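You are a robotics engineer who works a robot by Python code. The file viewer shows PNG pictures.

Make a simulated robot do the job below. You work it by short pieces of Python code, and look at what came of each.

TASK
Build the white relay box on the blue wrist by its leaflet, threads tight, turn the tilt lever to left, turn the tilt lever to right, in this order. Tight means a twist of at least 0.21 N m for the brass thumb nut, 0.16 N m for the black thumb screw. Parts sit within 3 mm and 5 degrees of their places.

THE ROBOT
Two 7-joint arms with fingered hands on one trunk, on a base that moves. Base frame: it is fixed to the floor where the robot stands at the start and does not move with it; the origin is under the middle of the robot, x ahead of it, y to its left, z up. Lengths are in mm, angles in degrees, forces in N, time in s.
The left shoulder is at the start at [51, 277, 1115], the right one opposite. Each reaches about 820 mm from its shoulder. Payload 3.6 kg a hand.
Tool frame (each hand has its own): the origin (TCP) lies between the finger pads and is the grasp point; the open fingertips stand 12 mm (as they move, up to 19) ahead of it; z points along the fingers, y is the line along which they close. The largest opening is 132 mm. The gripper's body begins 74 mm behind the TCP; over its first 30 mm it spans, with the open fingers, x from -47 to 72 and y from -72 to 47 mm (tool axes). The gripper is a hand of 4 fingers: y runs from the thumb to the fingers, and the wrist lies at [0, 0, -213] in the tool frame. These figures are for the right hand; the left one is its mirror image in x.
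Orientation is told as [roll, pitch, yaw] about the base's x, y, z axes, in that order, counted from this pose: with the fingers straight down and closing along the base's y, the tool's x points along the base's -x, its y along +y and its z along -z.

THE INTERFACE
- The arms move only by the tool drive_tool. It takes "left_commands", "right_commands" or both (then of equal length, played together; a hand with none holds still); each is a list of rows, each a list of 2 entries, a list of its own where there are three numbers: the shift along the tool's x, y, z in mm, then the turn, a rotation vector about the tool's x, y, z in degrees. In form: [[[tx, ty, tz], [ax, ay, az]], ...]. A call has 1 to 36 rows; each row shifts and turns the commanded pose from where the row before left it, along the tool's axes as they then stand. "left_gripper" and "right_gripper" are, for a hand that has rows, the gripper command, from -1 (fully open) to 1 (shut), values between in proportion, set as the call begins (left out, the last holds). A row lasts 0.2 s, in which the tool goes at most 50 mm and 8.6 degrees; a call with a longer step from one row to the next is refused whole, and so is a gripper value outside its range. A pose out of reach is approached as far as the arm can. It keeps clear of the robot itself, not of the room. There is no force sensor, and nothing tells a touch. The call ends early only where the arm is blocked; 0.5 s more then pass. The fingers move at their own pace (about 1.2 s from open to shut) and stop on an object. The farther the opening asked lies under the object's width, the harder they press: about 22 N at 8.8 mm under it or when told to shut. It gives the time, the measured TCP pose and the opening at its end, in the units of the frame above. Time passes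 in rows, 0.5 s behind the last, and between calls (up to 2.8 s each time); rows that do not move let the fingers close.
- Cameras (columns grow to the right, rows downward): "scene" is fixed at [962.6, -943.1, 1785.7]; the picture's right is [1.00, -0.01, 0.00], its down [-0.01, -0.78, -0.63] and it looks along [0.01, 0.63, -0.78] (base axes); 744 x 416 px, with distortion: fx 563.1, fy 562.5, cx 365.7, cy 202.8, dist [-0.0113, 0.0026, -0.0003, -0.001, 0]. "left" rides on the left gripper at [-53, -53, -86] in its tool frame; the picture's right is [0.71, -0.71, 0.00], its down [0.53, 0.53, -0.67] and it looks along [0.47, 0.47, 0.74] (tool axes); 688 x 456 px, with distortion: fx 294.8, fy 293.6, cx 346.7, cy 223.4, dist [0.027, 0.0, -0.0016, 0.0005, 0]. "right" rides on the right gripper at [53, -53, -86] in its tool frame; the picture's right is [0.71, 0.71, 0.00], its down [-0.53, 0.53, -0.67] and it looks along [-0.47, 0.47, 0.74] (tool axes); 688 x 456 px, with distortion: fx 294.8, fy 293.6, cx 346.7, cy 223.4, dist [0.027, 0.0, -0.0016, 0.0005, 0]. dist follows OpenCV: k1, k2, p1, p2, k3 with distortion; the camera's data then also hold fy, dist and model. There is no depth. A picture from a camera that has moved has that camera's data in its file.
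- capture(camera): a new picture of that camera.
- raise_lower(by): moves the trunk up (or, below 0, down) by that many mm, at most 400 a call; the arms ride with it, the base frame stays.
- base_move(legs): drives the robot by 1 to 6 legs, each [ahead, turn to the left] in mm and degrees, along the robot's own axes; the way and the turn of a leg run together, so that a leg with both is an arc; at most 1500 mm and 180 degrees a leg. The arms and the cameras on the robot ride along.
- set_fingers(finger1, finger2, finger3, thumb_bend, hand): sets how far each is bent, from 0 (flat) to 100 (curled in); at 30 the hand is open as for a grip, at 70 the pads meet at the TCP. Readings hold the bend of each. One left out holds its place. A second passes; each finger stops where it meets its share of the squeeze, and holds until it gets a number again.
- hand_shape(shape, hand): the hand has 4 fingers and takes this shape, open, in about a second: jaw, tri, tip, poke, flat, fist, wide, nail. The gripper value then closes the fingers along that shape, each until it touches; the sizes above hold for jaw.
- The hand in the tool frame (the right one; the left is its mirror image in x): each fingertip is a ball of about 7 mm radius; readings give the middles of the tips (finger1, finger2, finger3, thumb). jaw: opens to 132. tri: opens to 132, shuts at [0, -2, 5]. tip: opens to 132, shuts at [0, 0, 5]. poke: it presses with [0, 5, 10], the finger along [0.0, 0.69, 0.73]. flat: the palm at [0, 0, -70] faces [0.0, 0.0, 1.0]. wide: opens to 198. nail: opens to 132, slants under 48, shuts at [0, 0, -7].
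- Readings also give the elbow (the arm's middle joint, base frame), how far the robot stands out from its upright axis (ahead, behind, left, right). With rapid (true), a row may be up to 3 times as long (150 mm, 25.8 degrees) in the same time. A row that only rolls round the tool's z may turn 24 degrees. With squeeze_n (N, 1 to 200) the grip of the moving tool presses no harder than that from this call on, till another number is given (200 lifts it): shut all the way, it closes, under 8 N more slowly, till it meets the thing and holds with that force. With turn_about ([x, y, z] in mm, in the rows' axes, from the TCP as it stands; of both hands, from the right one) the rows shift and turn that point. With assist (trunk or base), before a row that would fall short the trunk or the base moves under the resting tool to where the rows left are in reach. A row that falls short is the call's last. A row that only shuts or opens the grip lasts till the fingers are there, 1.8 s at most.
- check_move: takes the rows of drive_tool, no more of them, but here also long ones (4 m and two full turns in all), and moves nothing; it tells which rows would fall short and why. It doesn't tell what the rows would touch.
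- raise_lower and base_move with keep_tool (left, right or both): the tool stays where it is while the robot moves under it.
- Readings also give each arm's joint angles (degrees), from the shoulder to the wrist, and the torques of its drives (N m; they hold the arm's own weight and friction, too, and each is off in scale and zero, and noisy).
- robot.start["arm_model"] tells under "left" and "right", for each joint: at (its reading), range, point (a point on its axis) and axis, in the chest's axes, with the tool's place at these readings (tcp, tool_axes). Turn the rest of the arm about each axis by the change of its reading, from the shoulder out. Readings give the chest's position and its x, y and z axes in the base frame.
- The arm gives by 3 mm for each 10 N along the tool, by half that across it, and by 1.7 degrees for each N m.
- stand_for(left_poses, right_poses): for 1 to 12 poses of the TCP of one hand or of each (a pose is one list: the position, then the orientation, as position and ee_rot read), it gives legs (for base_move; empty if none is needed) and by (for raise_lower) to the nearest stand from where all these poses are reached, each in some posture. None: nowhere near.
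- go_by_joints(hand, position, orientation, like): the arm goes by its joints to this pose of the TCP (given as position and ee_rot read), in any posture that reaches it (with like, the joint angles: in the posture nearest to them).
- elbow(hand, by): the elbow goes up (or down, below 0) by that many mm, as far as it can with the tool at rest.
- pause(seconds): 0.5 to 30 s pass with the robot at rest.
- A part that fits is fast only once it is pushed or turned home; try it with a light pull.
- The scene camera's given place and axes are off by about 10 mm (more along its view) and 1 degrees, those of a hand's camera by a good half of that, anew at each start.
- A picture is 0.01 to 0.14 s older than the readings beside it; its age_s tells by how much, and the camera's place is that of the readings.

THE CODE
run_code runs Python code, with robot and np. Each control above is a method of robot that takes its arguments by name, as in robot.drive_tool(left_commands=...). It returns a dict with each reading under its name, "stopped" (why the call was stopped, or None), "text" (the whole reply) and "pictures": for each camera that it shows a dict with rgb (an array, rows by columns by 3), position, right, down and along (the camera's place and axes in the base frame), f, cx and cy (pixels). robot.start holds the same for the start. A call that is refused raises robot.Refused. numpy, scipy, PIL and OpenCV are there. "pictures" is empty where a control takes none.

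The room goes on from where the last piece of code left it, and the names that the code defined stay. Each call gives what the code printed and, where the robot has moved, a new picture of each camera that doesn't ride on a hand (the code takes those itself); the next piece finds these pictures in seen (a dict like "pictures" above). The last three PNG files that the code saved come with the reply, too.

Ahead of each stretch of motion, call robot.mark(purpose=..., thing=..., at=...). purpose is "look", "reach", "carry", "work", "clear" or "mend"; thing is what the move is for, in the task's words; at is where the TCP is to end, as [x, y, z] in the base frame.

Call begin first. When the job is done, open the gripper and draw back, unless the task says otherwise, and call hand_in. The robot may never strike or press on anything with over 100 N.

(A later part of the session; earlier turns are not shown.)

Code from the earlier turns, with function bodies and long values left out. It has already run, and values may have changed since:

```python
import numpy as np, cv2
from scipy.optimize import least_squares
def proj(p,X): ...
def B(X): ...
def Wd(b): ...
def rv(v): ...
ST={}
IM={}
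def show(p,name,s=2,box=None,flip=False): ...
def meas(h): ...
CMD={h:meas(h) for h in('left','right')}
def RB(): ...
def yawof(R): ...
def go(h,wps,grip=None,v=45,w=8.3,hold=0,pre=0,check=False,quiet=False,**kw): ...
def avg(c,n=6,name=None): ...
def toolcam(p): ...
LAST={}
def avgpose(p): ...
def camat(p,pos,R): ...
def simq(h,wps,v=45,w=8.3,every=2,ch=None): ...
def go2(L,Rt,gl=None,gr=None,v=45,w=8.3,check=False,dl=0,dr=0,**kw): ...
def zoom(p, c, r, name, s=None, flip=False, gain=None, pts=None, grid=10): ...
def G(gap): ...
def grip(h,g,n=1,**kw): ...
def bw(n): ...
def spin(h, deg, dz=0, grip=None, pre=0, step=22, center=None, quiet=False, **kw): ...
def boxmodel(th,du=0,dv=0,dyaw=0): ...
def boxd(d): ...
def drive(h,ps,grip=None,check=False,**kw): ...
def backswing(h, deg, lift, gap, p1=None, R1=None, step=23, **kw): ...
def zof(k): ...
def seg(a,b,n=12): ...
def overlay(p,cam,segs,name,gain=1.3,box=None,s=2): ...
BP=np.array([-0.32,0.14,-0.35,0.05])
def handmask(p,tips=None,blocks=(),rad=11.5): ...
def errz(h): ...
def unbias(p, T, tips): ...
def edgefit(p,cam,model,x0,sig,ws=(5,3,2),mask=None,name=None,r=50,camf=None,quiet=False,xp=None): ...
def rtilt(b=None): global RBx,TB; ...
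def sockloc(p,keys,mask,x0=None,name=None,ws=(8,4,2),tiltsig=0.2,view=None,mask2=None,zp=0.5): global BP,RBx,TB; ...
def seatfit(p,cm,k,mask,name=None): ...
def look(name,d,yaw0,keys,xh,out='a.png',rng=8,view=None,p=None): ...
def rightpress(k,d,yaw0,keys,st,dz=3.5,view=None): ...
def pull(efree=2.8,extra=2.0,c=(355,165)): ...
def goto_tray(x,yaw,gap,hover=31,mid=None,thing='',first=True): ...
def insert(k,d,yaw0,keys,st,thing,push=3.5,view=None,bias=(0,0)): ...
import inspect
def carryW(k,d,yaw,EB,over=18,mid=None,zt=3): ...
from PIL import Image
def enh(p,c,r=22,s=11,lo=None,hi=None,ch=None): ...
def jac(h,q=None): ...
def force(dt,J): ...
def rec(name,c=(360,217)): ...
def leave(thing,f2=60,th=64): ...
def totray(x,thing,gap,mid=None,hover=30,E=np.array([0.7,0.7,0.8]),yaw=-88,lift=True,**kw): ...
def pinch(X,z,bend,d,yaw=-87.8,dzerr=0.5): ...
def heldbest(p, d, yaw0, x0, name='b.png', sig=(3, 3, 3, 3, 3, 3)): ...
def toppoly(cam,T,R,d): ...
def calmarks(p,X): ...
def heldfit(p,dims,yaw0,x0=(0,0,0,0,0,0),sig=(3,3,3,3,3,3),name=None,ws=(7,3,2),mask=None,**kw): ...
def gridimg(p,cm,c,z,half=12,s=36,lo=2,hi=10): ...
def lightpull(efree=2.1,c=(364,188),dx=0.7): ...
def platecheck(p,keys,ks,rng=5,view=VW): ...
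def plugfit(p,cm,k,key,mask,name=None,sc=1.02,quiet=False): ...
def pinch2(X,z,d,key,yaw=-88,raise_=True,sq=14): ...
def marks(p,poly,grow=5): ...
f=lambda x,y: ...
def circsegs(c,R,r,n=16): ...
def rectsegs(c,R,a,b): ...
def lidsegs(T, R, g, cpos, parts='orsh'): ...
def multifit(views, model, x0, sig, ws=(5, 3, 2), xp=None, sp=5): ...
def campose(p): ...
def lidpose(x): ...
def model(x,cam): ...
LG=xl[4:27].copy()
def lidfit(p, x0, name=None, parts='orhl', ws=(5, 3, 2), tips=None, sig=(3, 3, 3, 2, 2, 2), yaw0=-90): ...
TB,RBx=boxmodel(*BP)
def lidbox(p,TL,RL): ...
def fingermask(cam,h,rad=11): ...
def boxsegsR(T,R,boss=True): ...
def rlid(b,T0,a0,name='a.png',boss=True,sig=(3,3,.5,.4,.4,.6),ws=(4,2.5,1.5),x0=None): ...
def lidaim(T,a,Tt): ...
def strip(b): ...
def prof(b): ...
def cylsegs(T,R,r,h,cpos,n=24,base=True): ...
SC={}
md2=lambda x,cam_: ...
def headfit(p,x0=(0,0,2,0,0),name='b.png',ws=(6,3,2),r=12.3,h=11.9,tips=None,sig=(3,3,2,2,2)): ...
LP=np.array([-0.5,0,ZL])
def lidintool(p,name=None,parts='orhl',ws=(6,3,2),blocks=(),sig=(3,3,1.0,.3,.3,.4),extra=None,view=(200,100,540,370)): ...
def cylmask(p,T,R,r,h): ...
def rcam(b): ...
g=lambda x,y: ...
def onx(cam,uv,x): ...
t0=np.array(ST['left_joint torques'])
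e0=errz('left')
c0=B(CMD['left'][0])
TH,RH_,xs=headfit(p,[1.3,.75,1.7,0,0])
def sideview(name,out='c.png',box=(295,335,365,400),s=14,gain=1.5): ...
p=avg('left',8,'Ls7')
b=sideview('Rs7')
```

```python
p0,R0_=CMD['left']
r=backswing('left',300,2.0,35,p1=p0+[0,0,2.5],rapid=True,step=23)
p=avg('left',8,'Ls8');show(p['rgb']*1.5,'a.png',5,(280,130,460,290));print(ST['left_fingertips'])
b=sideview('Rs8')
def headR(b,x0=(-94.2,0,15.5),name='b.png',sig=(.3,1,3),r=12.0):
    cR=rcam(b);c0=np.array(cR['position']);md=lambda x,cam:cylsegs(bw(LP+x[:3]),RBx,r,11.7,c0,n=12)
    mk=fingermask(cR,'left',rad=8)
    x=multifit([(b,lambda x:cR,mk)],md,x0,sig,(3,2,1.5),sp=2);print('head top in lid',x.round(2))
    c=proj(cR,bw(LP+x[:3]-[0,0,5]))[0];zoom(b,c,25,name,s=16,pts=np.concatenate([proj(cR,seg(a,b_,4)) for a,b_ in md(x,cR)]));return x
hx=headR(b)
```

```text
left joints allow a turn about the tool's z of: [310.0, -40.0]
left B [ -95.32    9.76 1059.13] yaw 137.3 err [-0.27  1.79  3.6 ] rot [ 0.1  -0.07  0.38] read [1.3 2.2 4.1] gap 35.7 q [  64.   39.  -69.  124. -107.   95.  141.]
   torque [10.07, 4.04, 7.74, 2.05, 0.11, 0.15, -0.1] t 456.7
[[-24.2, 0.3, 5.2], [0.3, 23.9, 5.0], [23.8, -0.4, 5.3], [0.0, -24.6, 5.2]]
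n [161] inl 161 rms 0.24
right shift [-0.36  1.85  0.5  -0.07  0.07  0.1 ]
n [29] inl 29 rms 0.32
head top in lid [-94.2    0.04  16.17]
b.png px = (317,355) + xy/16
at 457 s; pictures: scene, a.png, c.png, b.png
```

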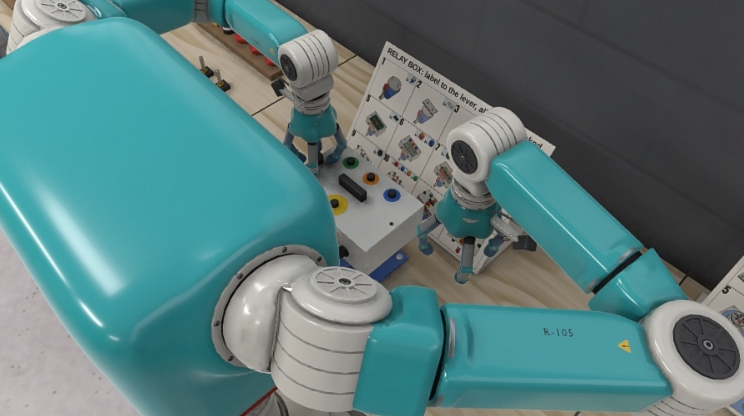

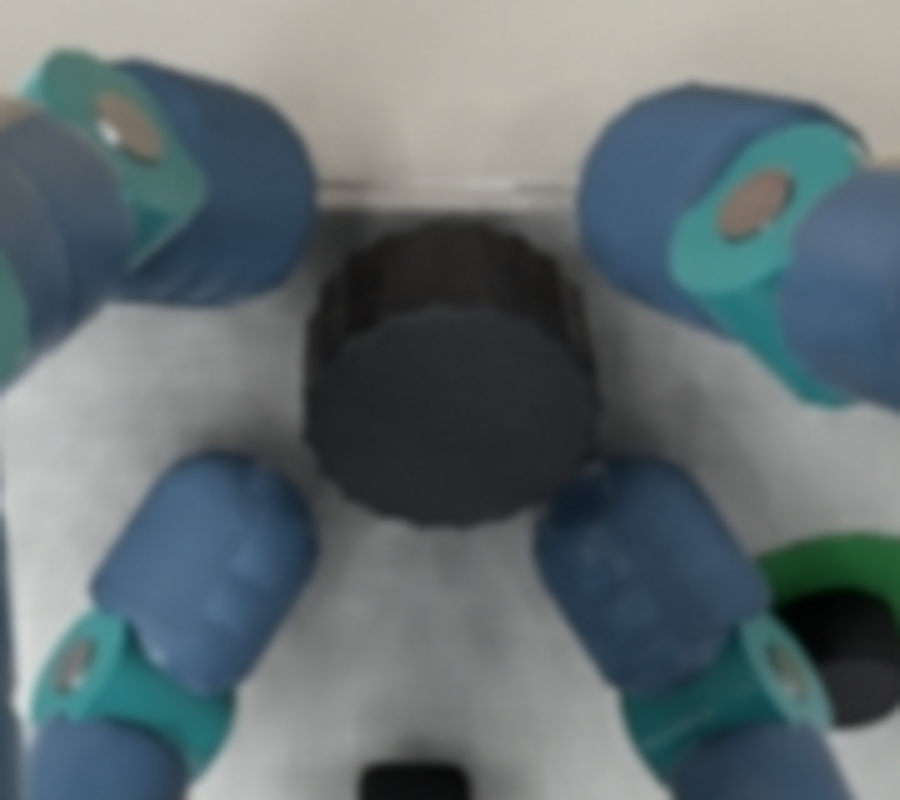

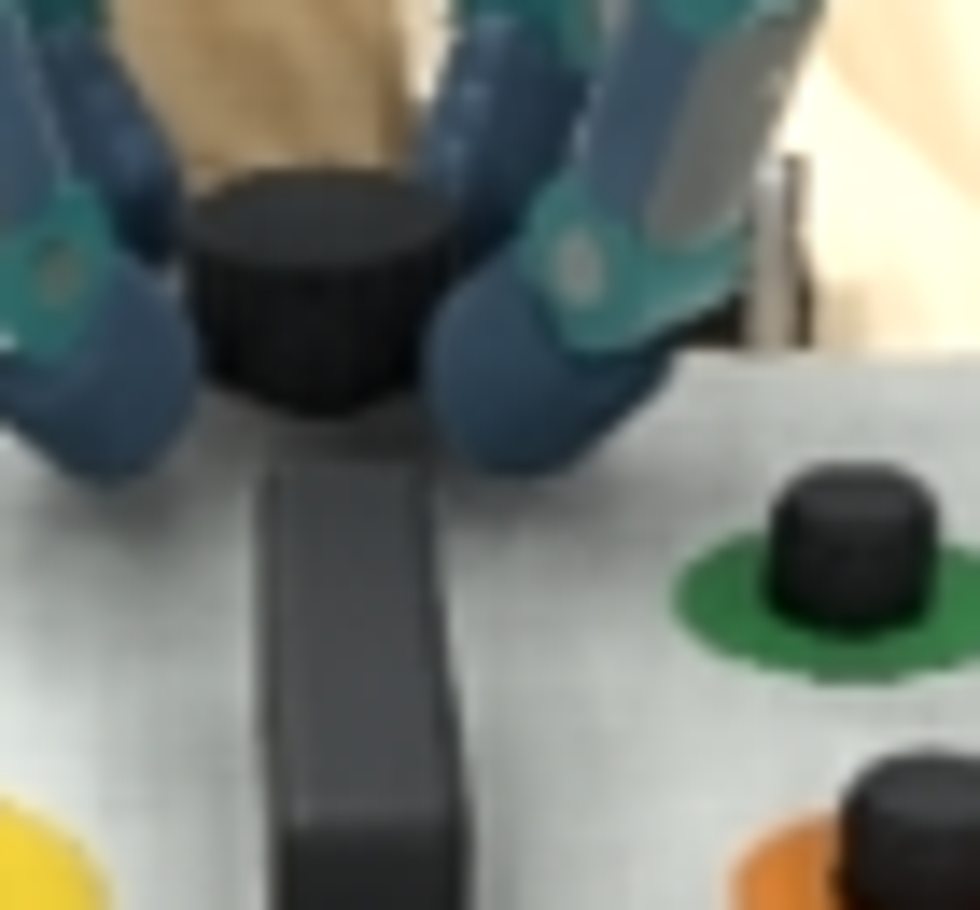

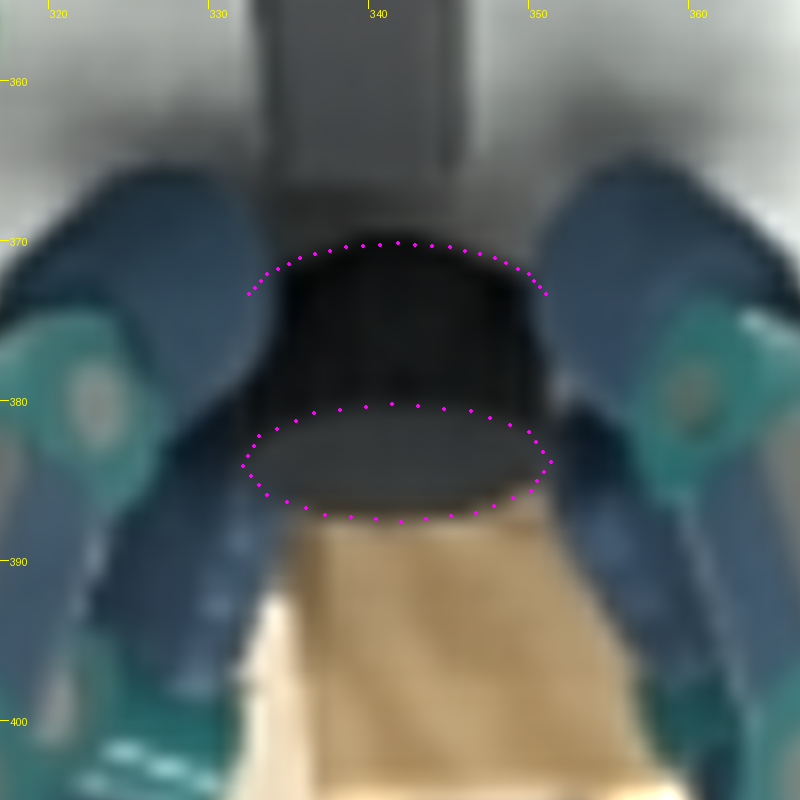

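```python
print('before first swing',end=' ');headR(IM['Rs6'],name='a.png')
def stroke(deg=305,dz=-0.8,up=0.0,name='Rs',xh=-94.2,top=15,shift=(0,0),back=None,meas_=True):
    if any(shift):
        CM=CMD['left'];r=drive('left',[(CM[0]+RB()@np.array([*shift,0.]),CM[1])],grip=G(17.5),squeeze_n=15)
    r=spin('left',-deg,dz=dz,step=22,grip=G(17.5),pre=1,squeeze_n=15,quiet=True);tq=ST['left_joint torques'][6];print('   gap',ST['left_finger_gap'],ST['left_fingertips'])
    p=avg('left',4,'Lend')
    p0,R0_=CMD['left'];r=backswing('left',back or deg,1.5,35,p1=p0+[0,0,up],rapid=True,step=23.5)
    b=avg('right',10,name);return headR(b,(xh,0,top)),tq
for i in range(2):
    hx,tq=stroke(top=hx[2]-0.8)
    if tq<-0.3:break
p=avg('left',6);show(p['rgb']*1.5,'a.png',5,(280,130,460,290))
```

```text
before first swing n [162] inl 162 rms 0.29
right shift [-0.11  1.6   0.4  -0.03  0.08  0.07]
n [23] inl 23 rms 0.35
head top in lid [-94.2    0.12  16.61]
a.png px = (317,355) + xy/16
left B [ -93.98    8.6  1057.2 ] yaw -168.3 err [1.07 0.63 2.46] rot [-0.14 -0.24 -0.22] read [1.6 1.7 2.8] gap 23.9 q [  84.   43.  -90.  124.  -98.   74. -160.]
   torque [10.77, 3.38, 7.15, 1.71, 0.56, 0.15, -0.17] t 460.8
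   gap 23.9 [[-15.1, -0.2, 4.1], [0.8, 15.8, 3.8], [17.2, -0.4, 4.1], [-0.4, -16.6, 3.6]]
left joints allow a turn about the tool's z of: [310.0, -40.0]
left B [ -94.53    9.51 1058.05] yaw 137.1 err [0.53 1.54 3.31] rot [ 0.23 -0.15  0.12] read [1.8 1.5 3.8] gap 35.5 q [  65.   40.  -70.  124. -106.   93.  141.]
   torque [10.21, 3.71, 7.19, 1.79, 0.16, 0.19, -0.1] t 464.6
n [160] inl 160 rms 0.26
right shift [-0.23  1.77  0.43 -0.03  0.1   0.07]
n [28] inl 28 rms 0.25
head top in lid [-94.2   -0.08  15.66]
b.png px = (317,354) + xy/16
left B [ -92.98    8.56 1054.7 ] yaw -168.0 err [2.07 0.59 0.76] rot [-0.16 -0.15  0.04] read [2.4 0.7 1.5] gap 23.1 q [  84.   43.  -90.  124.  -99.   74. -160.]
   torque [10.25, 3.5, 8.18, 1.58, 0.42, 0.09, -0.09] t 468.9
   gap 23.1 [[-15.1, 0.4, 4.3], [0.6, 16.1, 3.4], [16.9, -0.8, 3.8], [0.6, -16.4, 4.7]]
left joints allow a turn about the tool's z of: [310.0, -40.0]
left B [ -94.21    8.85 1055.79] yaw 137.0 err [0.84 0.88 1.85] rot [-0.03 -0.08  0.1 ] read [2.2 0.1 1.9] gap 35.6 q [  66.   40.  -71.  124. -105.   92.  142.]
   torque [11.08, 3.8, 6.95, 1.44, 0.17, 0.03, -0.11] t 473.2
n [157] inl 157 rms 0.25
right shift [-0.53  1.97  0.54 -0.06  0.06  0.06]
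n [27] inl 27 rms 0.32
head top in lid [-94.2    0.11  14.91]
b.png px = (317,354) + xy/16
at 473 s; pictures: scene, b.png, a.png
```

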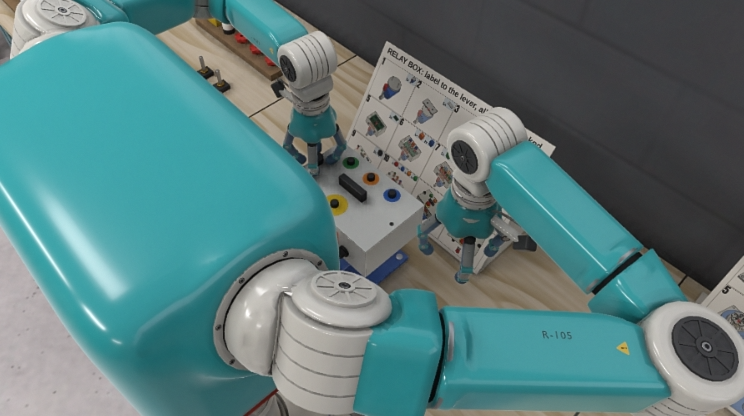

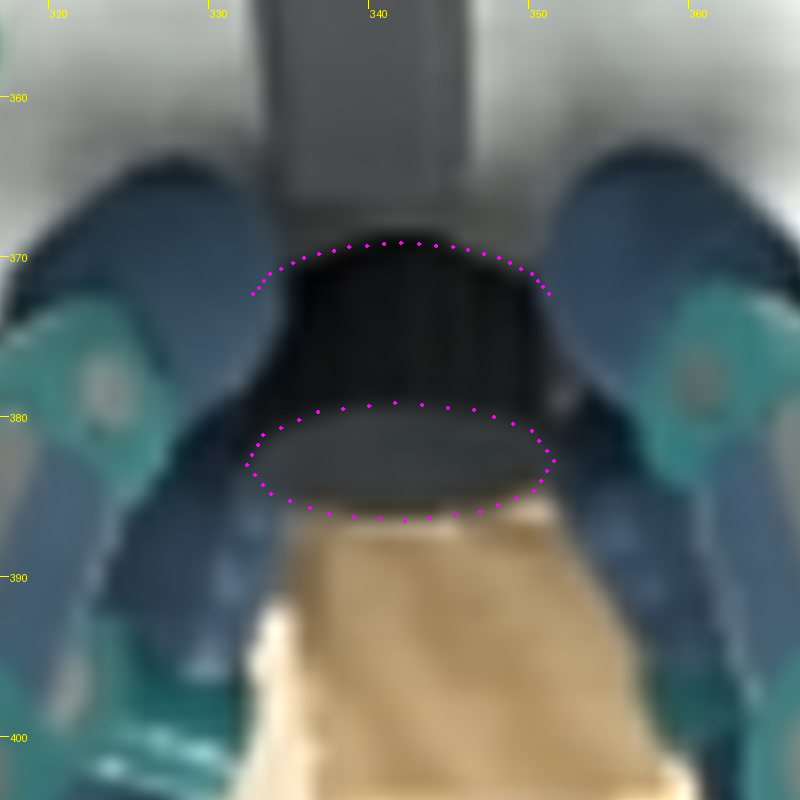

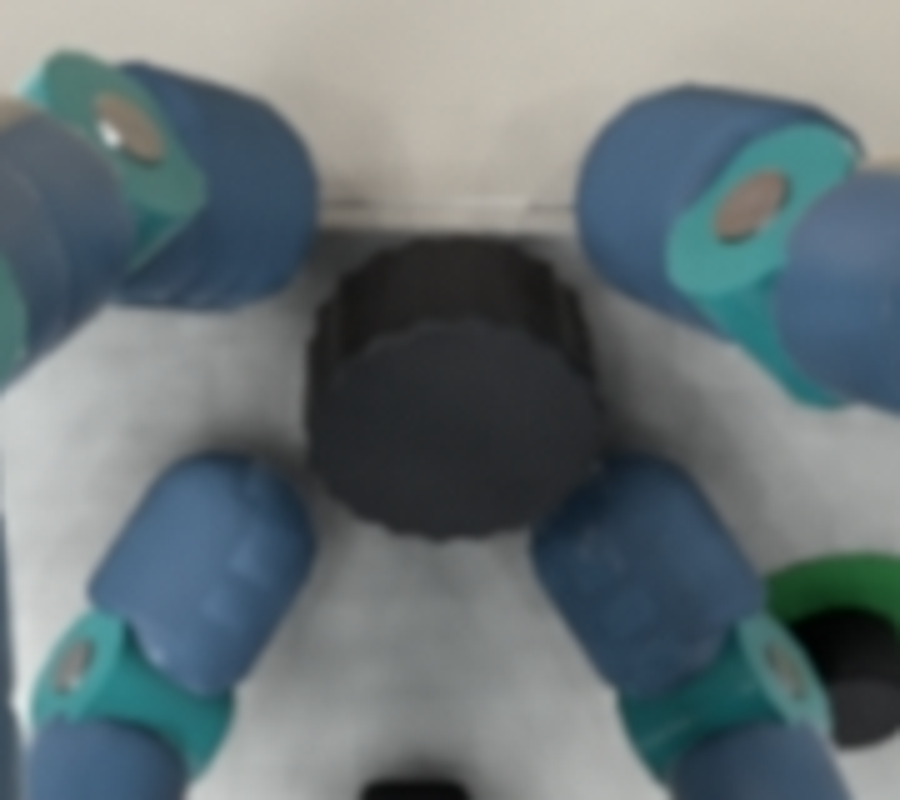

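```python
def stroke(deg=305,dz=0,zt=1056.2,name='Rs',xh=-94.2,top=15,back=None,xy=None):
    r=spin('left',-deg,dz=dz,step=23.5,grip=G(17.5),pre=1,squeeze_n=15,quiet=True);tq=ST['left_joint torques'][6];print('   gap',ST['left_finger_gap'],ST['left_fingertips'])
    p=avg('left',4,'Lend');e=(avgpose(p)[0]+meas('left')[0])/2
    if tq<-0.27: return None,tq
    p0,R0_=CMD['left'];up=np.clip(zt-(p0[2]+EZ[0]),-1,1.5)
    r=backswing('left',back or deg,1.5,35,p1=p0+[0,0,up],rapid=True,step=23.5);EZ[0]=0.5*EZ[0]+0.5*(avgpose(LAST['left'])[0][2]-CMD['left'][0][2])
    b=avg('right',10,name);return headR(b,(xh,0,top)),tq
EZ=[1.8]
for i in range(3):
    h_,tq=stroke(top=hx[2]-0.65,dz=0.2 if i==0 else 0)
    if h_ is None:break
    d_=hx[2]-h_[2];hx=h_
    if d_<0.25:break
p=avg('left',6);show(p['rgb']*1.5,'a.png',5,(280,130,460,290))
```

```text
left B [ -93.84    8.7  1055.19] yaw -167.7 err [1.21 0.74 1.05] rot [-0.06 -0.04  0.33] read [2.5 0.9 1.3] gap 21.4 q [  85.   43.  -91.  124.  -98.   73. -160.]
   torque [10.54, 3.31, 7.23, 1.39, 0.5, 0.19, -0.32] t 477.2
   gap 21.4 [[-14.7, 0.6, 3.5], [0.5, 15.3, 4.1], [15.0, 0.2, 4.1], [-0.2, -14.4, 3.7]]
at 477 s; pictures: scene, a.png
```

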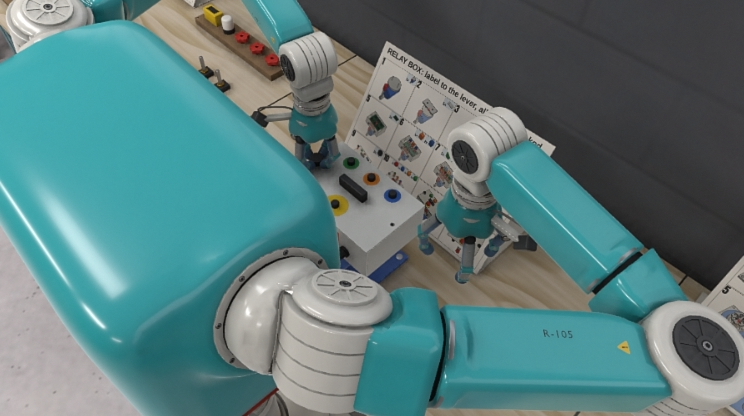

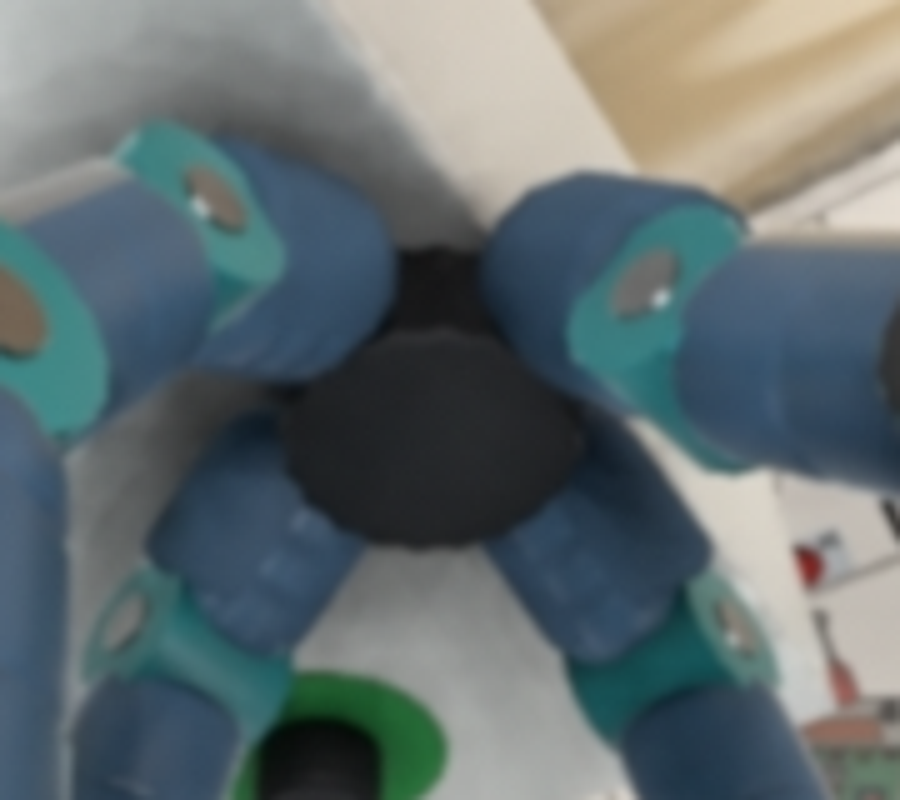

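```python
p0,R0_=CMD['left'];r=backswing('left',125,1.0,35,p1=p0+[0,0,1.0],rapid=True,step=23.5)
b=avg('right',10,'Rs');hx=headR(b,(-94.2,0,14.5));idle=[ST['left_joint torques'][6]]
pA=avg('left',8,'LsA');show(pA['rgb']*1.8,'a.png',6,(290,140,450,280))
show(b['rgb']*2.2,'c.png',18,(320,355,365,395),flip=True)
```

```text
left joints allow a turn about the tool's z of: [130.0, -220.0]
left B [ -92.66    9.5  1056.75] yaw -43.1 err [2.39 1.53 1.61] rot [-0.12  0.1  -0.01] read [2.4 2.3 1.6] gap 34.0 q [  79.   42.  -84.  124. -100.   79.  -36.]
   torque [10.82, 3.72, 7.4, 1.55, 0.07, 0.13, -0.08] t 479.9
n [154] inl 154 rms 0.29
right shift [-1.93  3.55  0.87 -0.2  -0.05  0.05]
n [24] inl 24 rms 0.28
head top in lid [-94.2   -0.06  14.73]
b.png px = (317,353) + xy/16
at 480 s; pictures: scene, b.png, a.png, c.png
```

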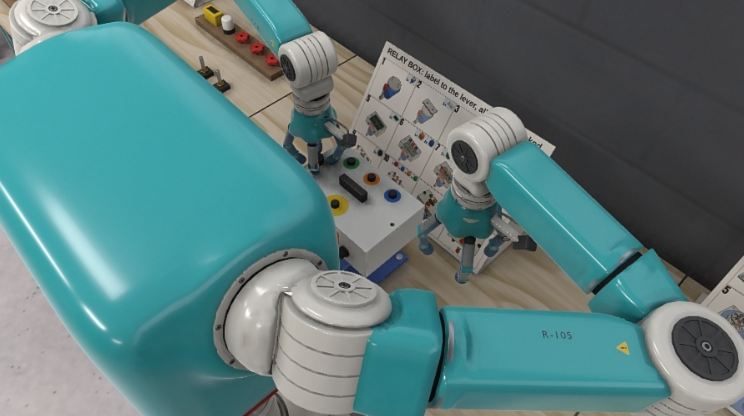

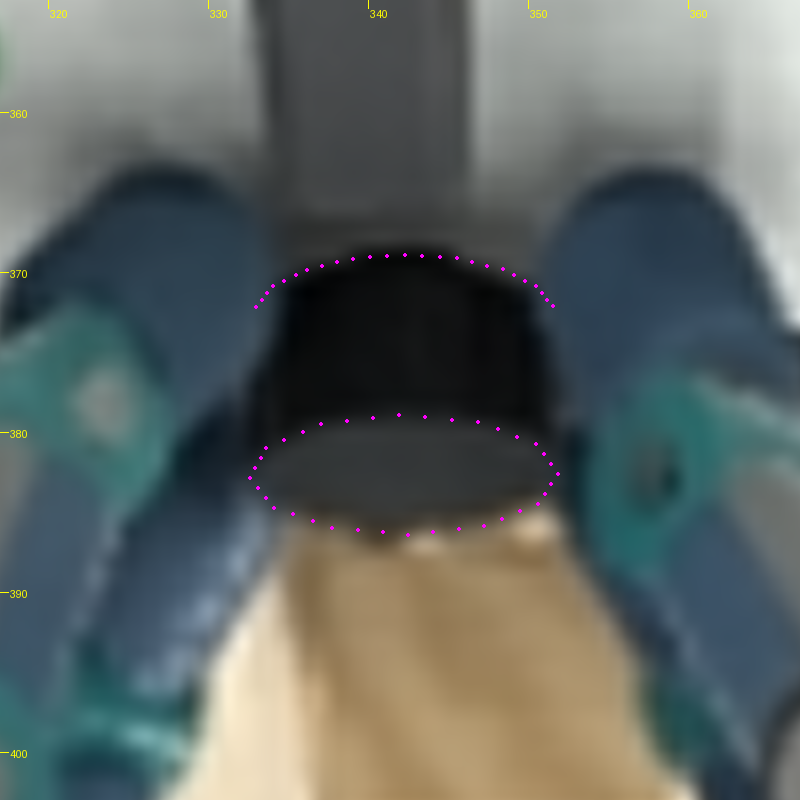

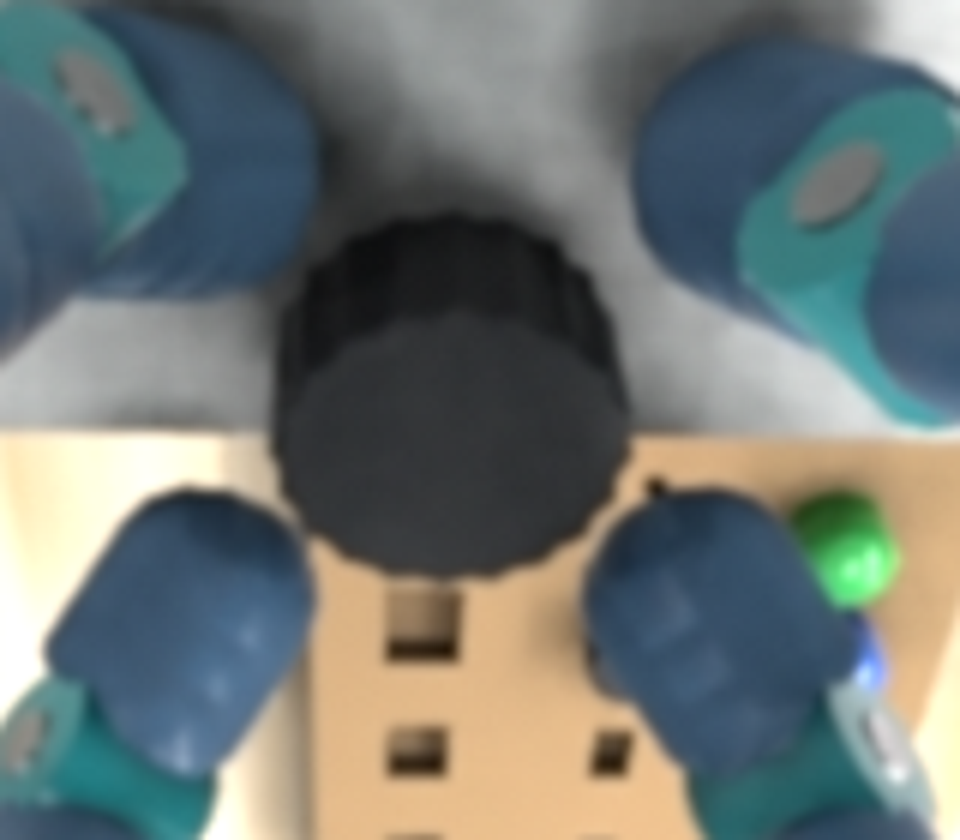

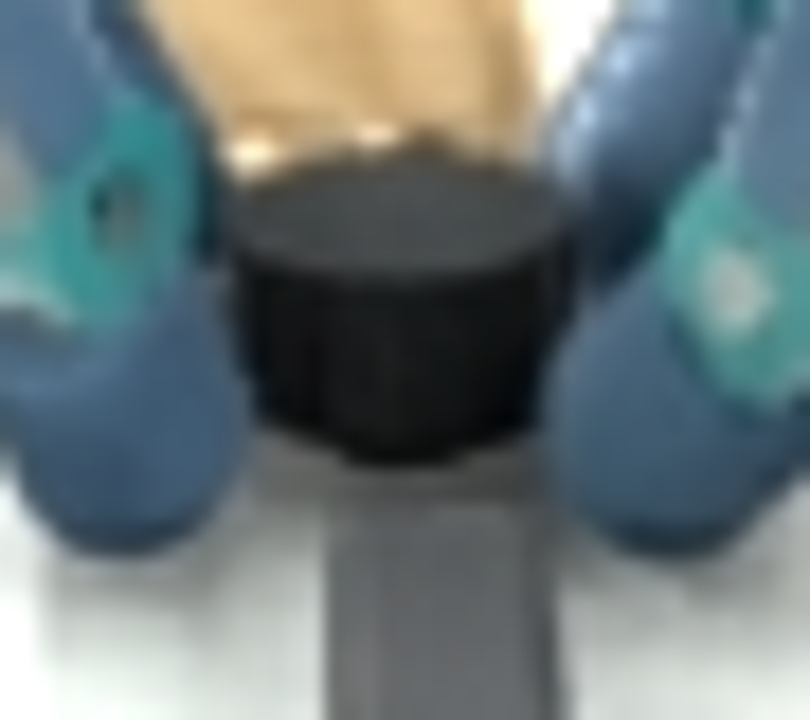

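```python
r=grip('left',1,squeeze_n=25);tq0=ST['left_joint torques'][6];print('torque gripped',tq0);pB=avg('left',8,'LsB')
r=spin('left',-12,step=6,quiet=True);pC=avg('left',8,'LsC')
r=spin('left',-10,step=5,quiet=True);pD=avg('left',8,'LsD');print(ST['left_fingertips'])
def topview(p,z=14.6,half=17,s=14):
    pos,R=avgpose(p);cm=camat(p,pos,R);tc=toolcam(p);T,_,_=headfit(p,[0,0,2,0,0],name=None);c=pos+R@T
    g=(np.arange(2*half*s)+.5)/s-half;Xg,Yg=np.meshgrid(g,-g);P=c+np.c_[Xg.ravel(),Yg.ravel(),0*Xg.ravel()]@RBx.T;U=proj(cm,P).astype(np.float32)
    a=cv2.remap(np.sqrt(np.asarray(p['rgb'],np.float32).clip(0)),U[:,0].reshape(Xg.shape),U[:,1].reshape(Xg.shape),cv2.INTER_CUBIC);return ((a-2)/9*255).clip(0,255).astype(np.uint8)
Image.fromarray(np.hstack([topview(q) for q in(pB,pC,pD)])).save('a.png')
```

```text
left t 481.2 gap 18.5 [65.0, 64.0, 65.0, 65.0] [[-15.7, 0.1, 5.1], [-0.4, 16.5, 4.6], [14.5, 0.7, 5.2], [-0.3, -14.4, 4.9]]
torque gripped -0.02
left B [ -93.87    9.87 1055.71] yaw -54.4 err [1.18 1.9  0.57] rot [-0.22 -0.08  0.66] read [0.6 2.4 1.1] gap 18.3 q [  79.   43.  -85.  124. -100.   79.  -47.]
   torque [11.1, 3.83, 7.63, 1.91, 0.25, 0.01, -0.29] t 482.0
left B [ -93.18    9.53 1056.44] yaw -64.4 err [1.87 1.56 1.3 ] rot [-0.02  0.1   0.61] read [0.7 2.3 1.3] gap 18.2 q [  80.   43.  -85.  124. -100.   78.  -57.]
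   torque [12.12, 3.32, 9.56, 1.06, -0.12, -0.14, -0.36] t 483.0
[[-15.7, 0.1, 5.1], [0.2, 16.3, 4.0], [14.7, 0.4, 4.1], [0.2, -13.3, 4.0]]
n [19] inl 19 rms 0.27
head in hand [0.32 1.96 3.6  0.74 0.  ]
n [19] inl 18 rms 0.30
head in hand [ 0.24  2.52  3.08 -0.19  0.3 ]
n [19] inl 18 rms 0.37
head in hand [ 1.05  2.41  3.6  -0.44 -0.47]
at 483 s; pictures: scene, a.png
```

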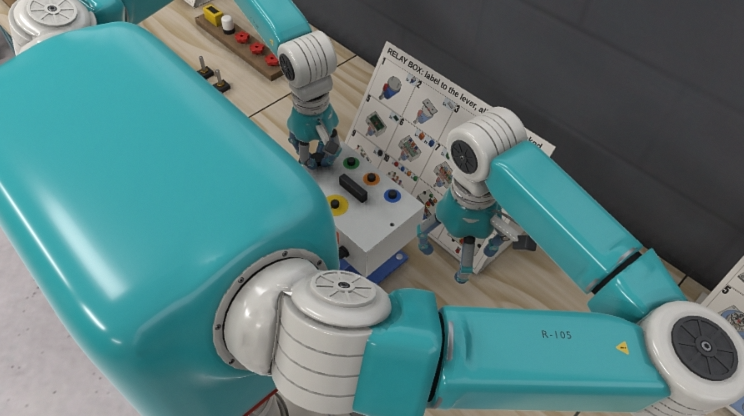

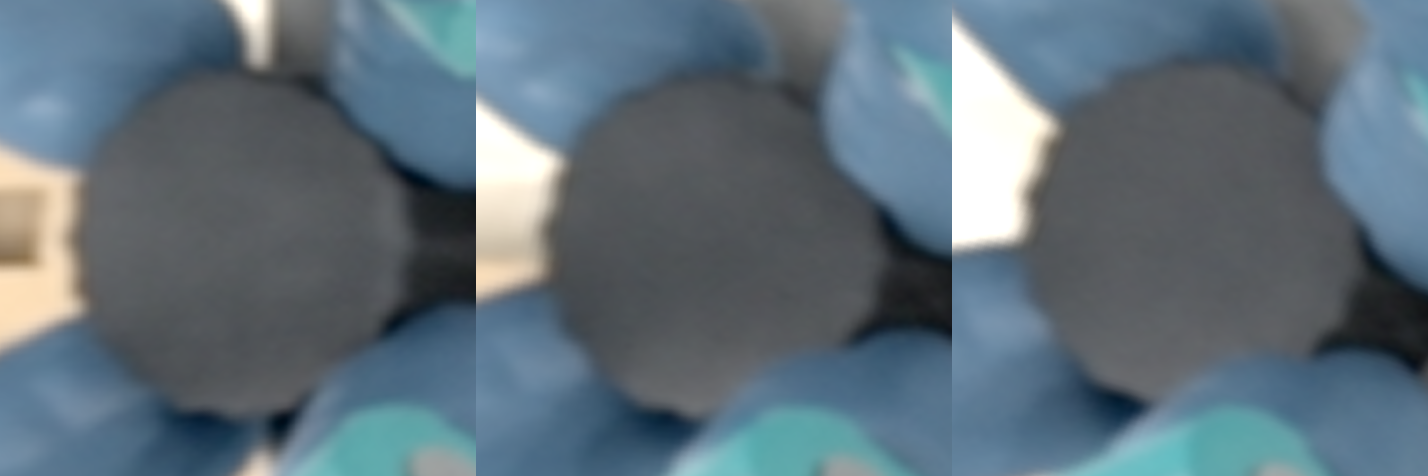

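```python
robot.mark(purpose='clear',thing='black thumb screw',at=[float(v) for v in bw([-94.2,0,60])])
c0=B(CMD['left'][0]);y0=yawof(CMD['left'][1])
r=go('left',[(c0+[0,0,8],None,8),(c0+[0,0,38],None,30)],grip=G(41),pre=1)
b=avg('right',10,'Rs');hx=headR(b,(-94.2,0,14.5))
robot.mark(purpose='reach',thing='black thumb screw',at=[float(v) for v in Wd((-330.8,-60.4,855))])
WL=[((-170,18,1098),-20),((-245,18,1070),30),((-310,-10,995),90),((-331,-58,925),125),((-331.2,-61.2,880),135,30)]
WR=[((310,16,1124),46,12)]
simq('left',WL,w=17,every=3)
r=go2(WL,WR,w=17,rapid=True)
p=avg('left',6,'Ls1');cam=camat(p,*avgpose(p));c0=np.array(cam['position']);mk=handmask(p,rad=10)
md=lambda x,cam_:cylsegs(Wd((x[0],x[1],853.0)),RB(),x[2],11.7,c0)
xs2=multifit([(p,lambda x:cam,mk)],md,[-331,-60.4,12],[3,3,1],ws=(5,3,2),sp=3);print(xs2.round(2))
overlay(p,cam,[seg(a,b_,3) for a,b_ in md(xs2,None)],'a.png',gain=1.7,box=(300,100,440,230),s=6)
b=avg('right',8,'Rn');show(b['rgb']*1.2,'c.png',4,(220,200,470,420),flip=True)
```

```text
left joints allow a turn about the tool's z of: [110.0, -230.0]
left B [ -93.3     7.93 1095.91] yaw -65.1 err [ 1.76 -0.03  2.77] rot [-0.08  0.18 -0.09] read [2.4 0.4 3.2] gap 41.3 q [ 84.  44. -81. 126. -94.  81. -58.]
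n [162] inl 161 rms 0.29
right shift [-1.67  3.56  0.83 -0.17 -0.08  0.11]
n [36] inl 36 rms 0.30
head top in lid [-94.2    0.19  14.75]
b.png px = (317,354) + xy/16
1 [-120.   11. 1095.] [ 82.  49. -81. 128. -94.  80. -46.] 0.0 [-405.    3. 1357.] 383
4 [-195.   18. 1089.] [ 77.  64. -81. 131. -95.  79. -10.] 0.0 [-471.  -44. 1361.] 371
7 [-261.   11. 1051.] [  68.   74.  -82.  132. -101.   74.   28.] 0.0 [-516.  -95. 1351.] 356
10 [-310.  -10.  995.] [  56.   80.  -83.  131. -111.   67.   67.] 0.0 [-540. -135. 1332.] 357
13 [-331.  -58.  925.] [  42.   79.  -85.  130. -126.   60.  104.] 0.0 [-549. -165. 1295.] 389
left joints allow a turn about the tool's z of: [330.0, -120.0]
right joints allow a turn about the tool's z of: [240.0, -100.0]
left B [-331.27  -59.94  878.74] yaw 135.1 err [-0.07  1.26 -1.26] rot [-0.29 -0.36  0.12] read [ 0.8  0.4 -1.3] gap 41.3 q [  36.   74.  -85.  123. -131.   58.  114.]
right B [ 311.04   15.67 1124.81] yaw 46.0 err [ 1.04 -0.33  0.81] rot [-0.01  0.27 -0.02] read [ 1.2 -0.2  0.1] gap 71.3 q [ 54.  76. -51. 134.  89. -91. -66.]
n [64] inl 59 rms 0.30
[-333.87  -60.52   11.71]
at 489 s; pictures: scene, b.png, a.png, c.png
```

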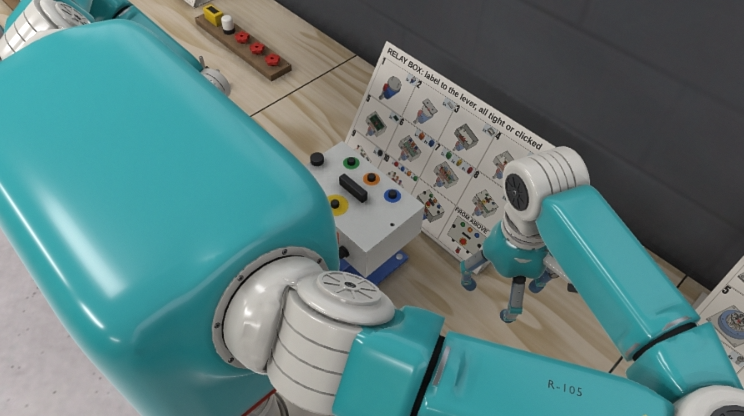

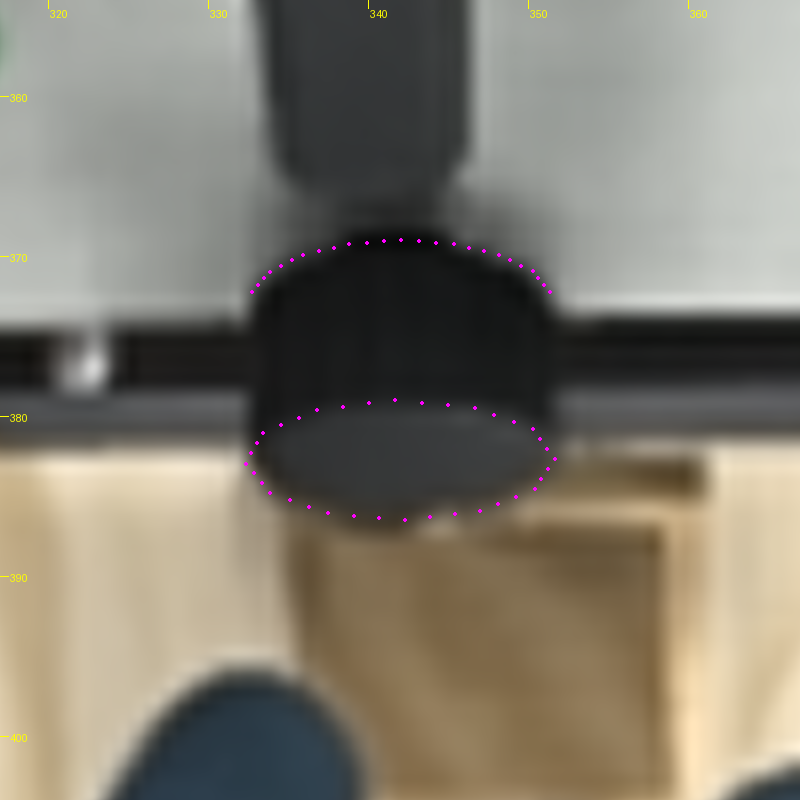

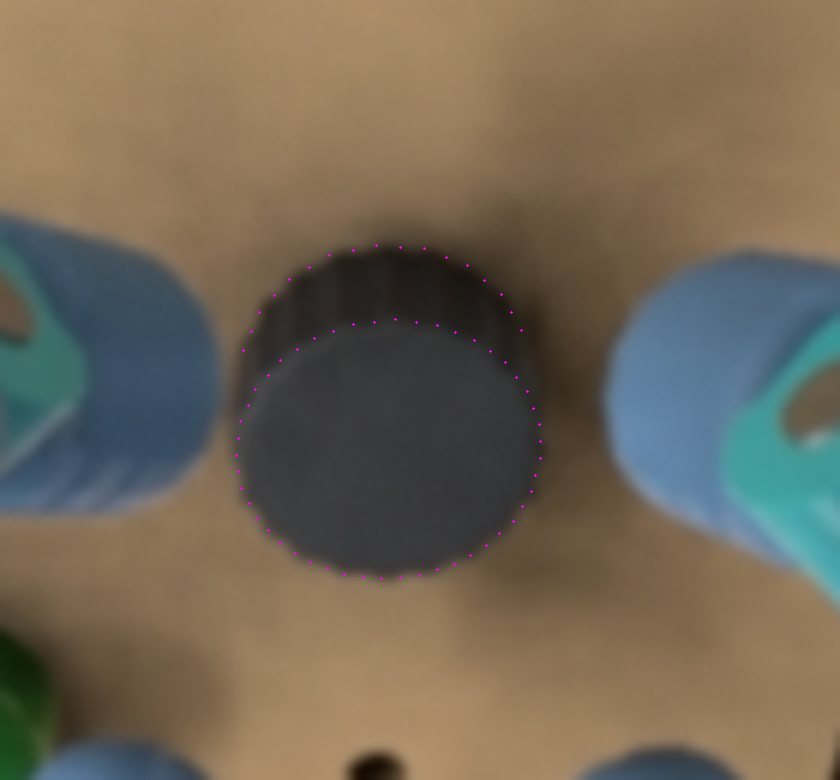

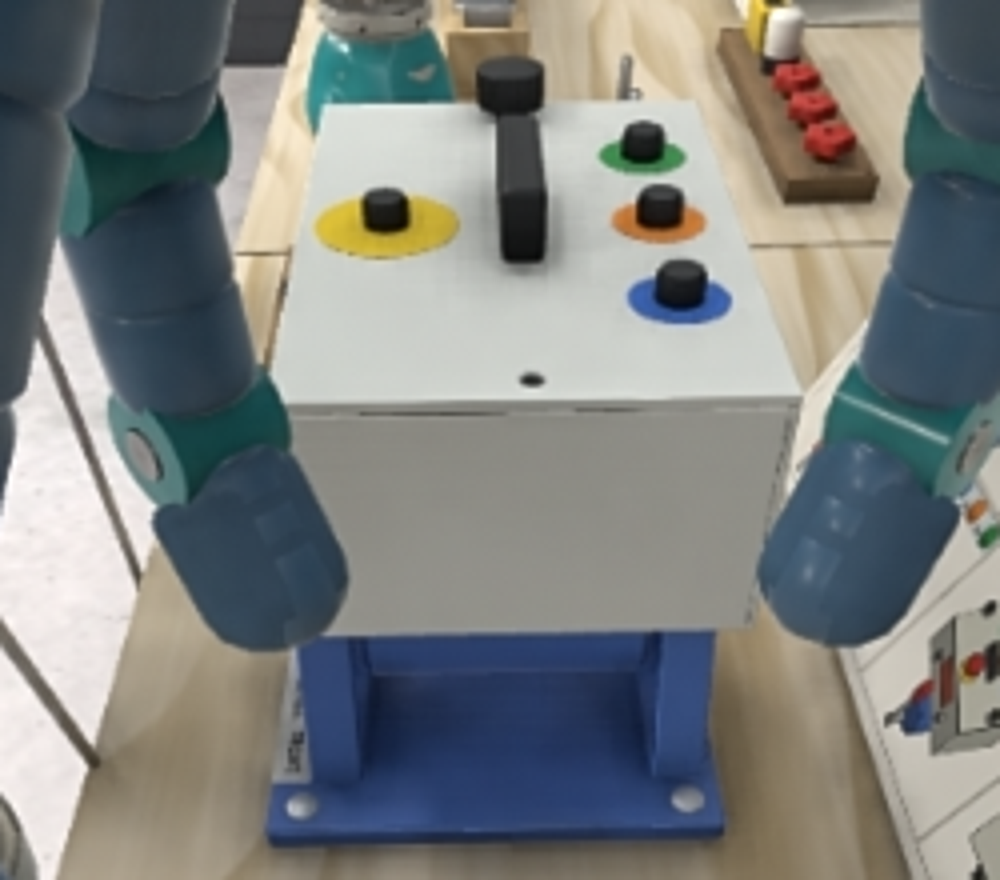

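```python
def tiltfit(b,name=None,sh=(.6,.6,.5,.1,.1,.1)):
    global TB,RBx
    P=avgpose(b);cf=lambda x:camat(b,P[0]+x[:3],rv(np.radians(x[3:6]))@P[1]);mk=handmask(b)|fingermask(cf(np.zeros(7)),'left')
    def md(x,cam):
        T,R=boxmodel(x[6],*BP[1:]);return lidsegs(T+R@LP,R,LG,None,'orl')+boxsegsR(T,R,False)[1:]
    x=multifit([(b,cf,mk)],md,np.r_[RS0,BP[0]],[*sh,2],(5,3,1.5),sp=3);print('tilt %.2f'%x[6],'shift',x[:6].round(2));BP[0]=x[6];TB,RBx=boxmodel(*BP)
    if name:overlay(b,cf(x),[seg(a,b_,5) for a,b_ in md(x,None)],name,gain=1.2,box=(240,230,450,420),s=5)
    return cf(x)
RS0=np.array([0.2,1.6,0.4,-0.05,0.08,0.06])
cR=tiltfit(IM['Rs3']);cR=tiltfit(IM['Rs']);cR=tiltfit(IM['Rn'],'c.png')
EB=avgpose(LAST['left'])[0]-CMD['left'][0]
r=go('left',[((-332.3-0.5,-60.4-1.2,853.6-1.8),134.8,14)])
p=avg('left',6,'Ls2');TH,RH_,xs=headfit(p,[0,0,2,0,0],r=12.0,h=11.7)
```

```text
Traceback (most recent call last):
  File "code273", line 6, in tiltfit
    x=multifit([(b,cf,mk)],md,np.r_[RS0,BP[0]],[*sh,2],(5,3,1.5),sp=3);print('tilt %.2f'%x[6],'shift',x[:6].round(2));BP[0]=x[6];TB,RBx=boxmodel(*BP)
  File "code244", line 23, in multifit
    cam=cf(x);E=[e for e in edgepts(p,cam,model(x,cam),w,sp=sp) if mk is None or not mk[int(e[2][1]+.5),int(e[2][0]+.5)]]
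                                          ~~~~~^^^^^^^
  File "code273", line 5, in md
    T,R=boxmodel(x[6],*BP[1:]);return lidsegs(T+R@LP,R,LG,None,'orl')+boxsegsR(T,R,False)[1:]
        ~~~~~~~~^^^^^^^^^^^^^^
  File "code87", line 6, in boxmodel
    A=Wd((SC[0],SC[1],AXZ));Rn=RB()@rv([0,0,np.radians(SA)]);Rt=Rn@rv([0,np.radians(th),0])
          ~~^^^
KeyError: 0
at 489 s; pictures: none, as the robot has not moved
```

```python
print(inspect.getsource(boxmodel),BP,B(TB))
SCREWS=SC;TB0=TB.copy()
def _r(x):
    global SC
    SC=np.array(x);return (boxmodel(*BP)[0]-TB0)[:2]
SC=least_squares(_r,[-0.9,13.9]).x;print(SC,boxmodel(*BP)[0]-TB0)
cR=tiltfit(IM['Rs3']);cR=tiltfit(IM['Rs']);cR=tiltfit(IM['Rn'],'c.png')
```

```text
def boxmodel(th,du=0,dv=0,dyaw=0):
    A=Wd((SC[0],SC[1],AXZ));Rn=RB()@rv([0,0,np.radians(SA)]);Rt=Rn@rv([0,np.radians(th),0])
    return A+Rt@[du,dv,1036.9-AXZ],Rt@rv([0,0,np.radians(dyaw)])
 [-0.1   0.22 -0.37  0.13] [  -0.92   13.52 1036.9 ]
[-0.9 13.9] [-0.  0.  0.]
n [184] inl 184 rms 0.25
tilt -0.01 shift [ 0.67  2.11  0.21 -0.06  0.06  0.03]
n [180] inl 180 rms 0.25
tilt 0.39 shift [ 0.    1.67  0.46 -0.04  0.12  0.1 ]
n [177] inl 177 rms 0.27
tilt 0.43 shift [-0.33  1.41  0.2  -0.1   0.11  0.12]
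at 489 s; pictures: c.png
```

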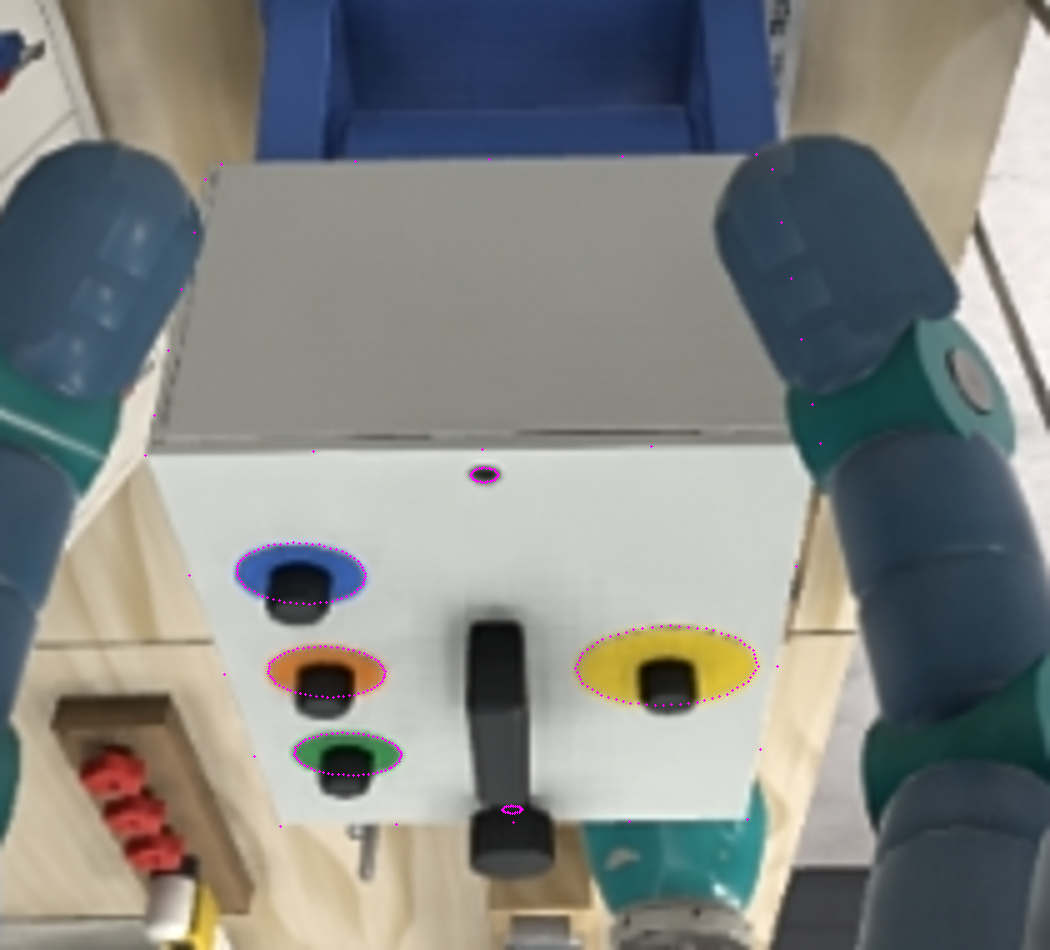

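```python
r=go('left',[((-332.3-0.4,-60.4-1.2,853.4-1.6),134.8,14)])
p=avg('left',6,'Ls2');TH,RH_,xs=headfit(p,[0,0,2,0,0],r=12.05,h=11.7)
```

```text
left joints allow a turn about the tool's z of: [330.0, -120.0]
left B [-331.21  -59.58  852.84] yaw 135.1 err [1.49 2.02 1.04] rot [-0.24 -0.25  0.34] read [2.1 1.6 1.9] gap 41.5 q [  34.   71.  -85.  118. -133.   56.  113.]
n [65] inl 56 rms 0.31
head in hand [-0.51  0.9   1.2   0.99  0.56]
b.png px = (312,150) + xy/8
at 490 s; pictures: scene, b.png
```

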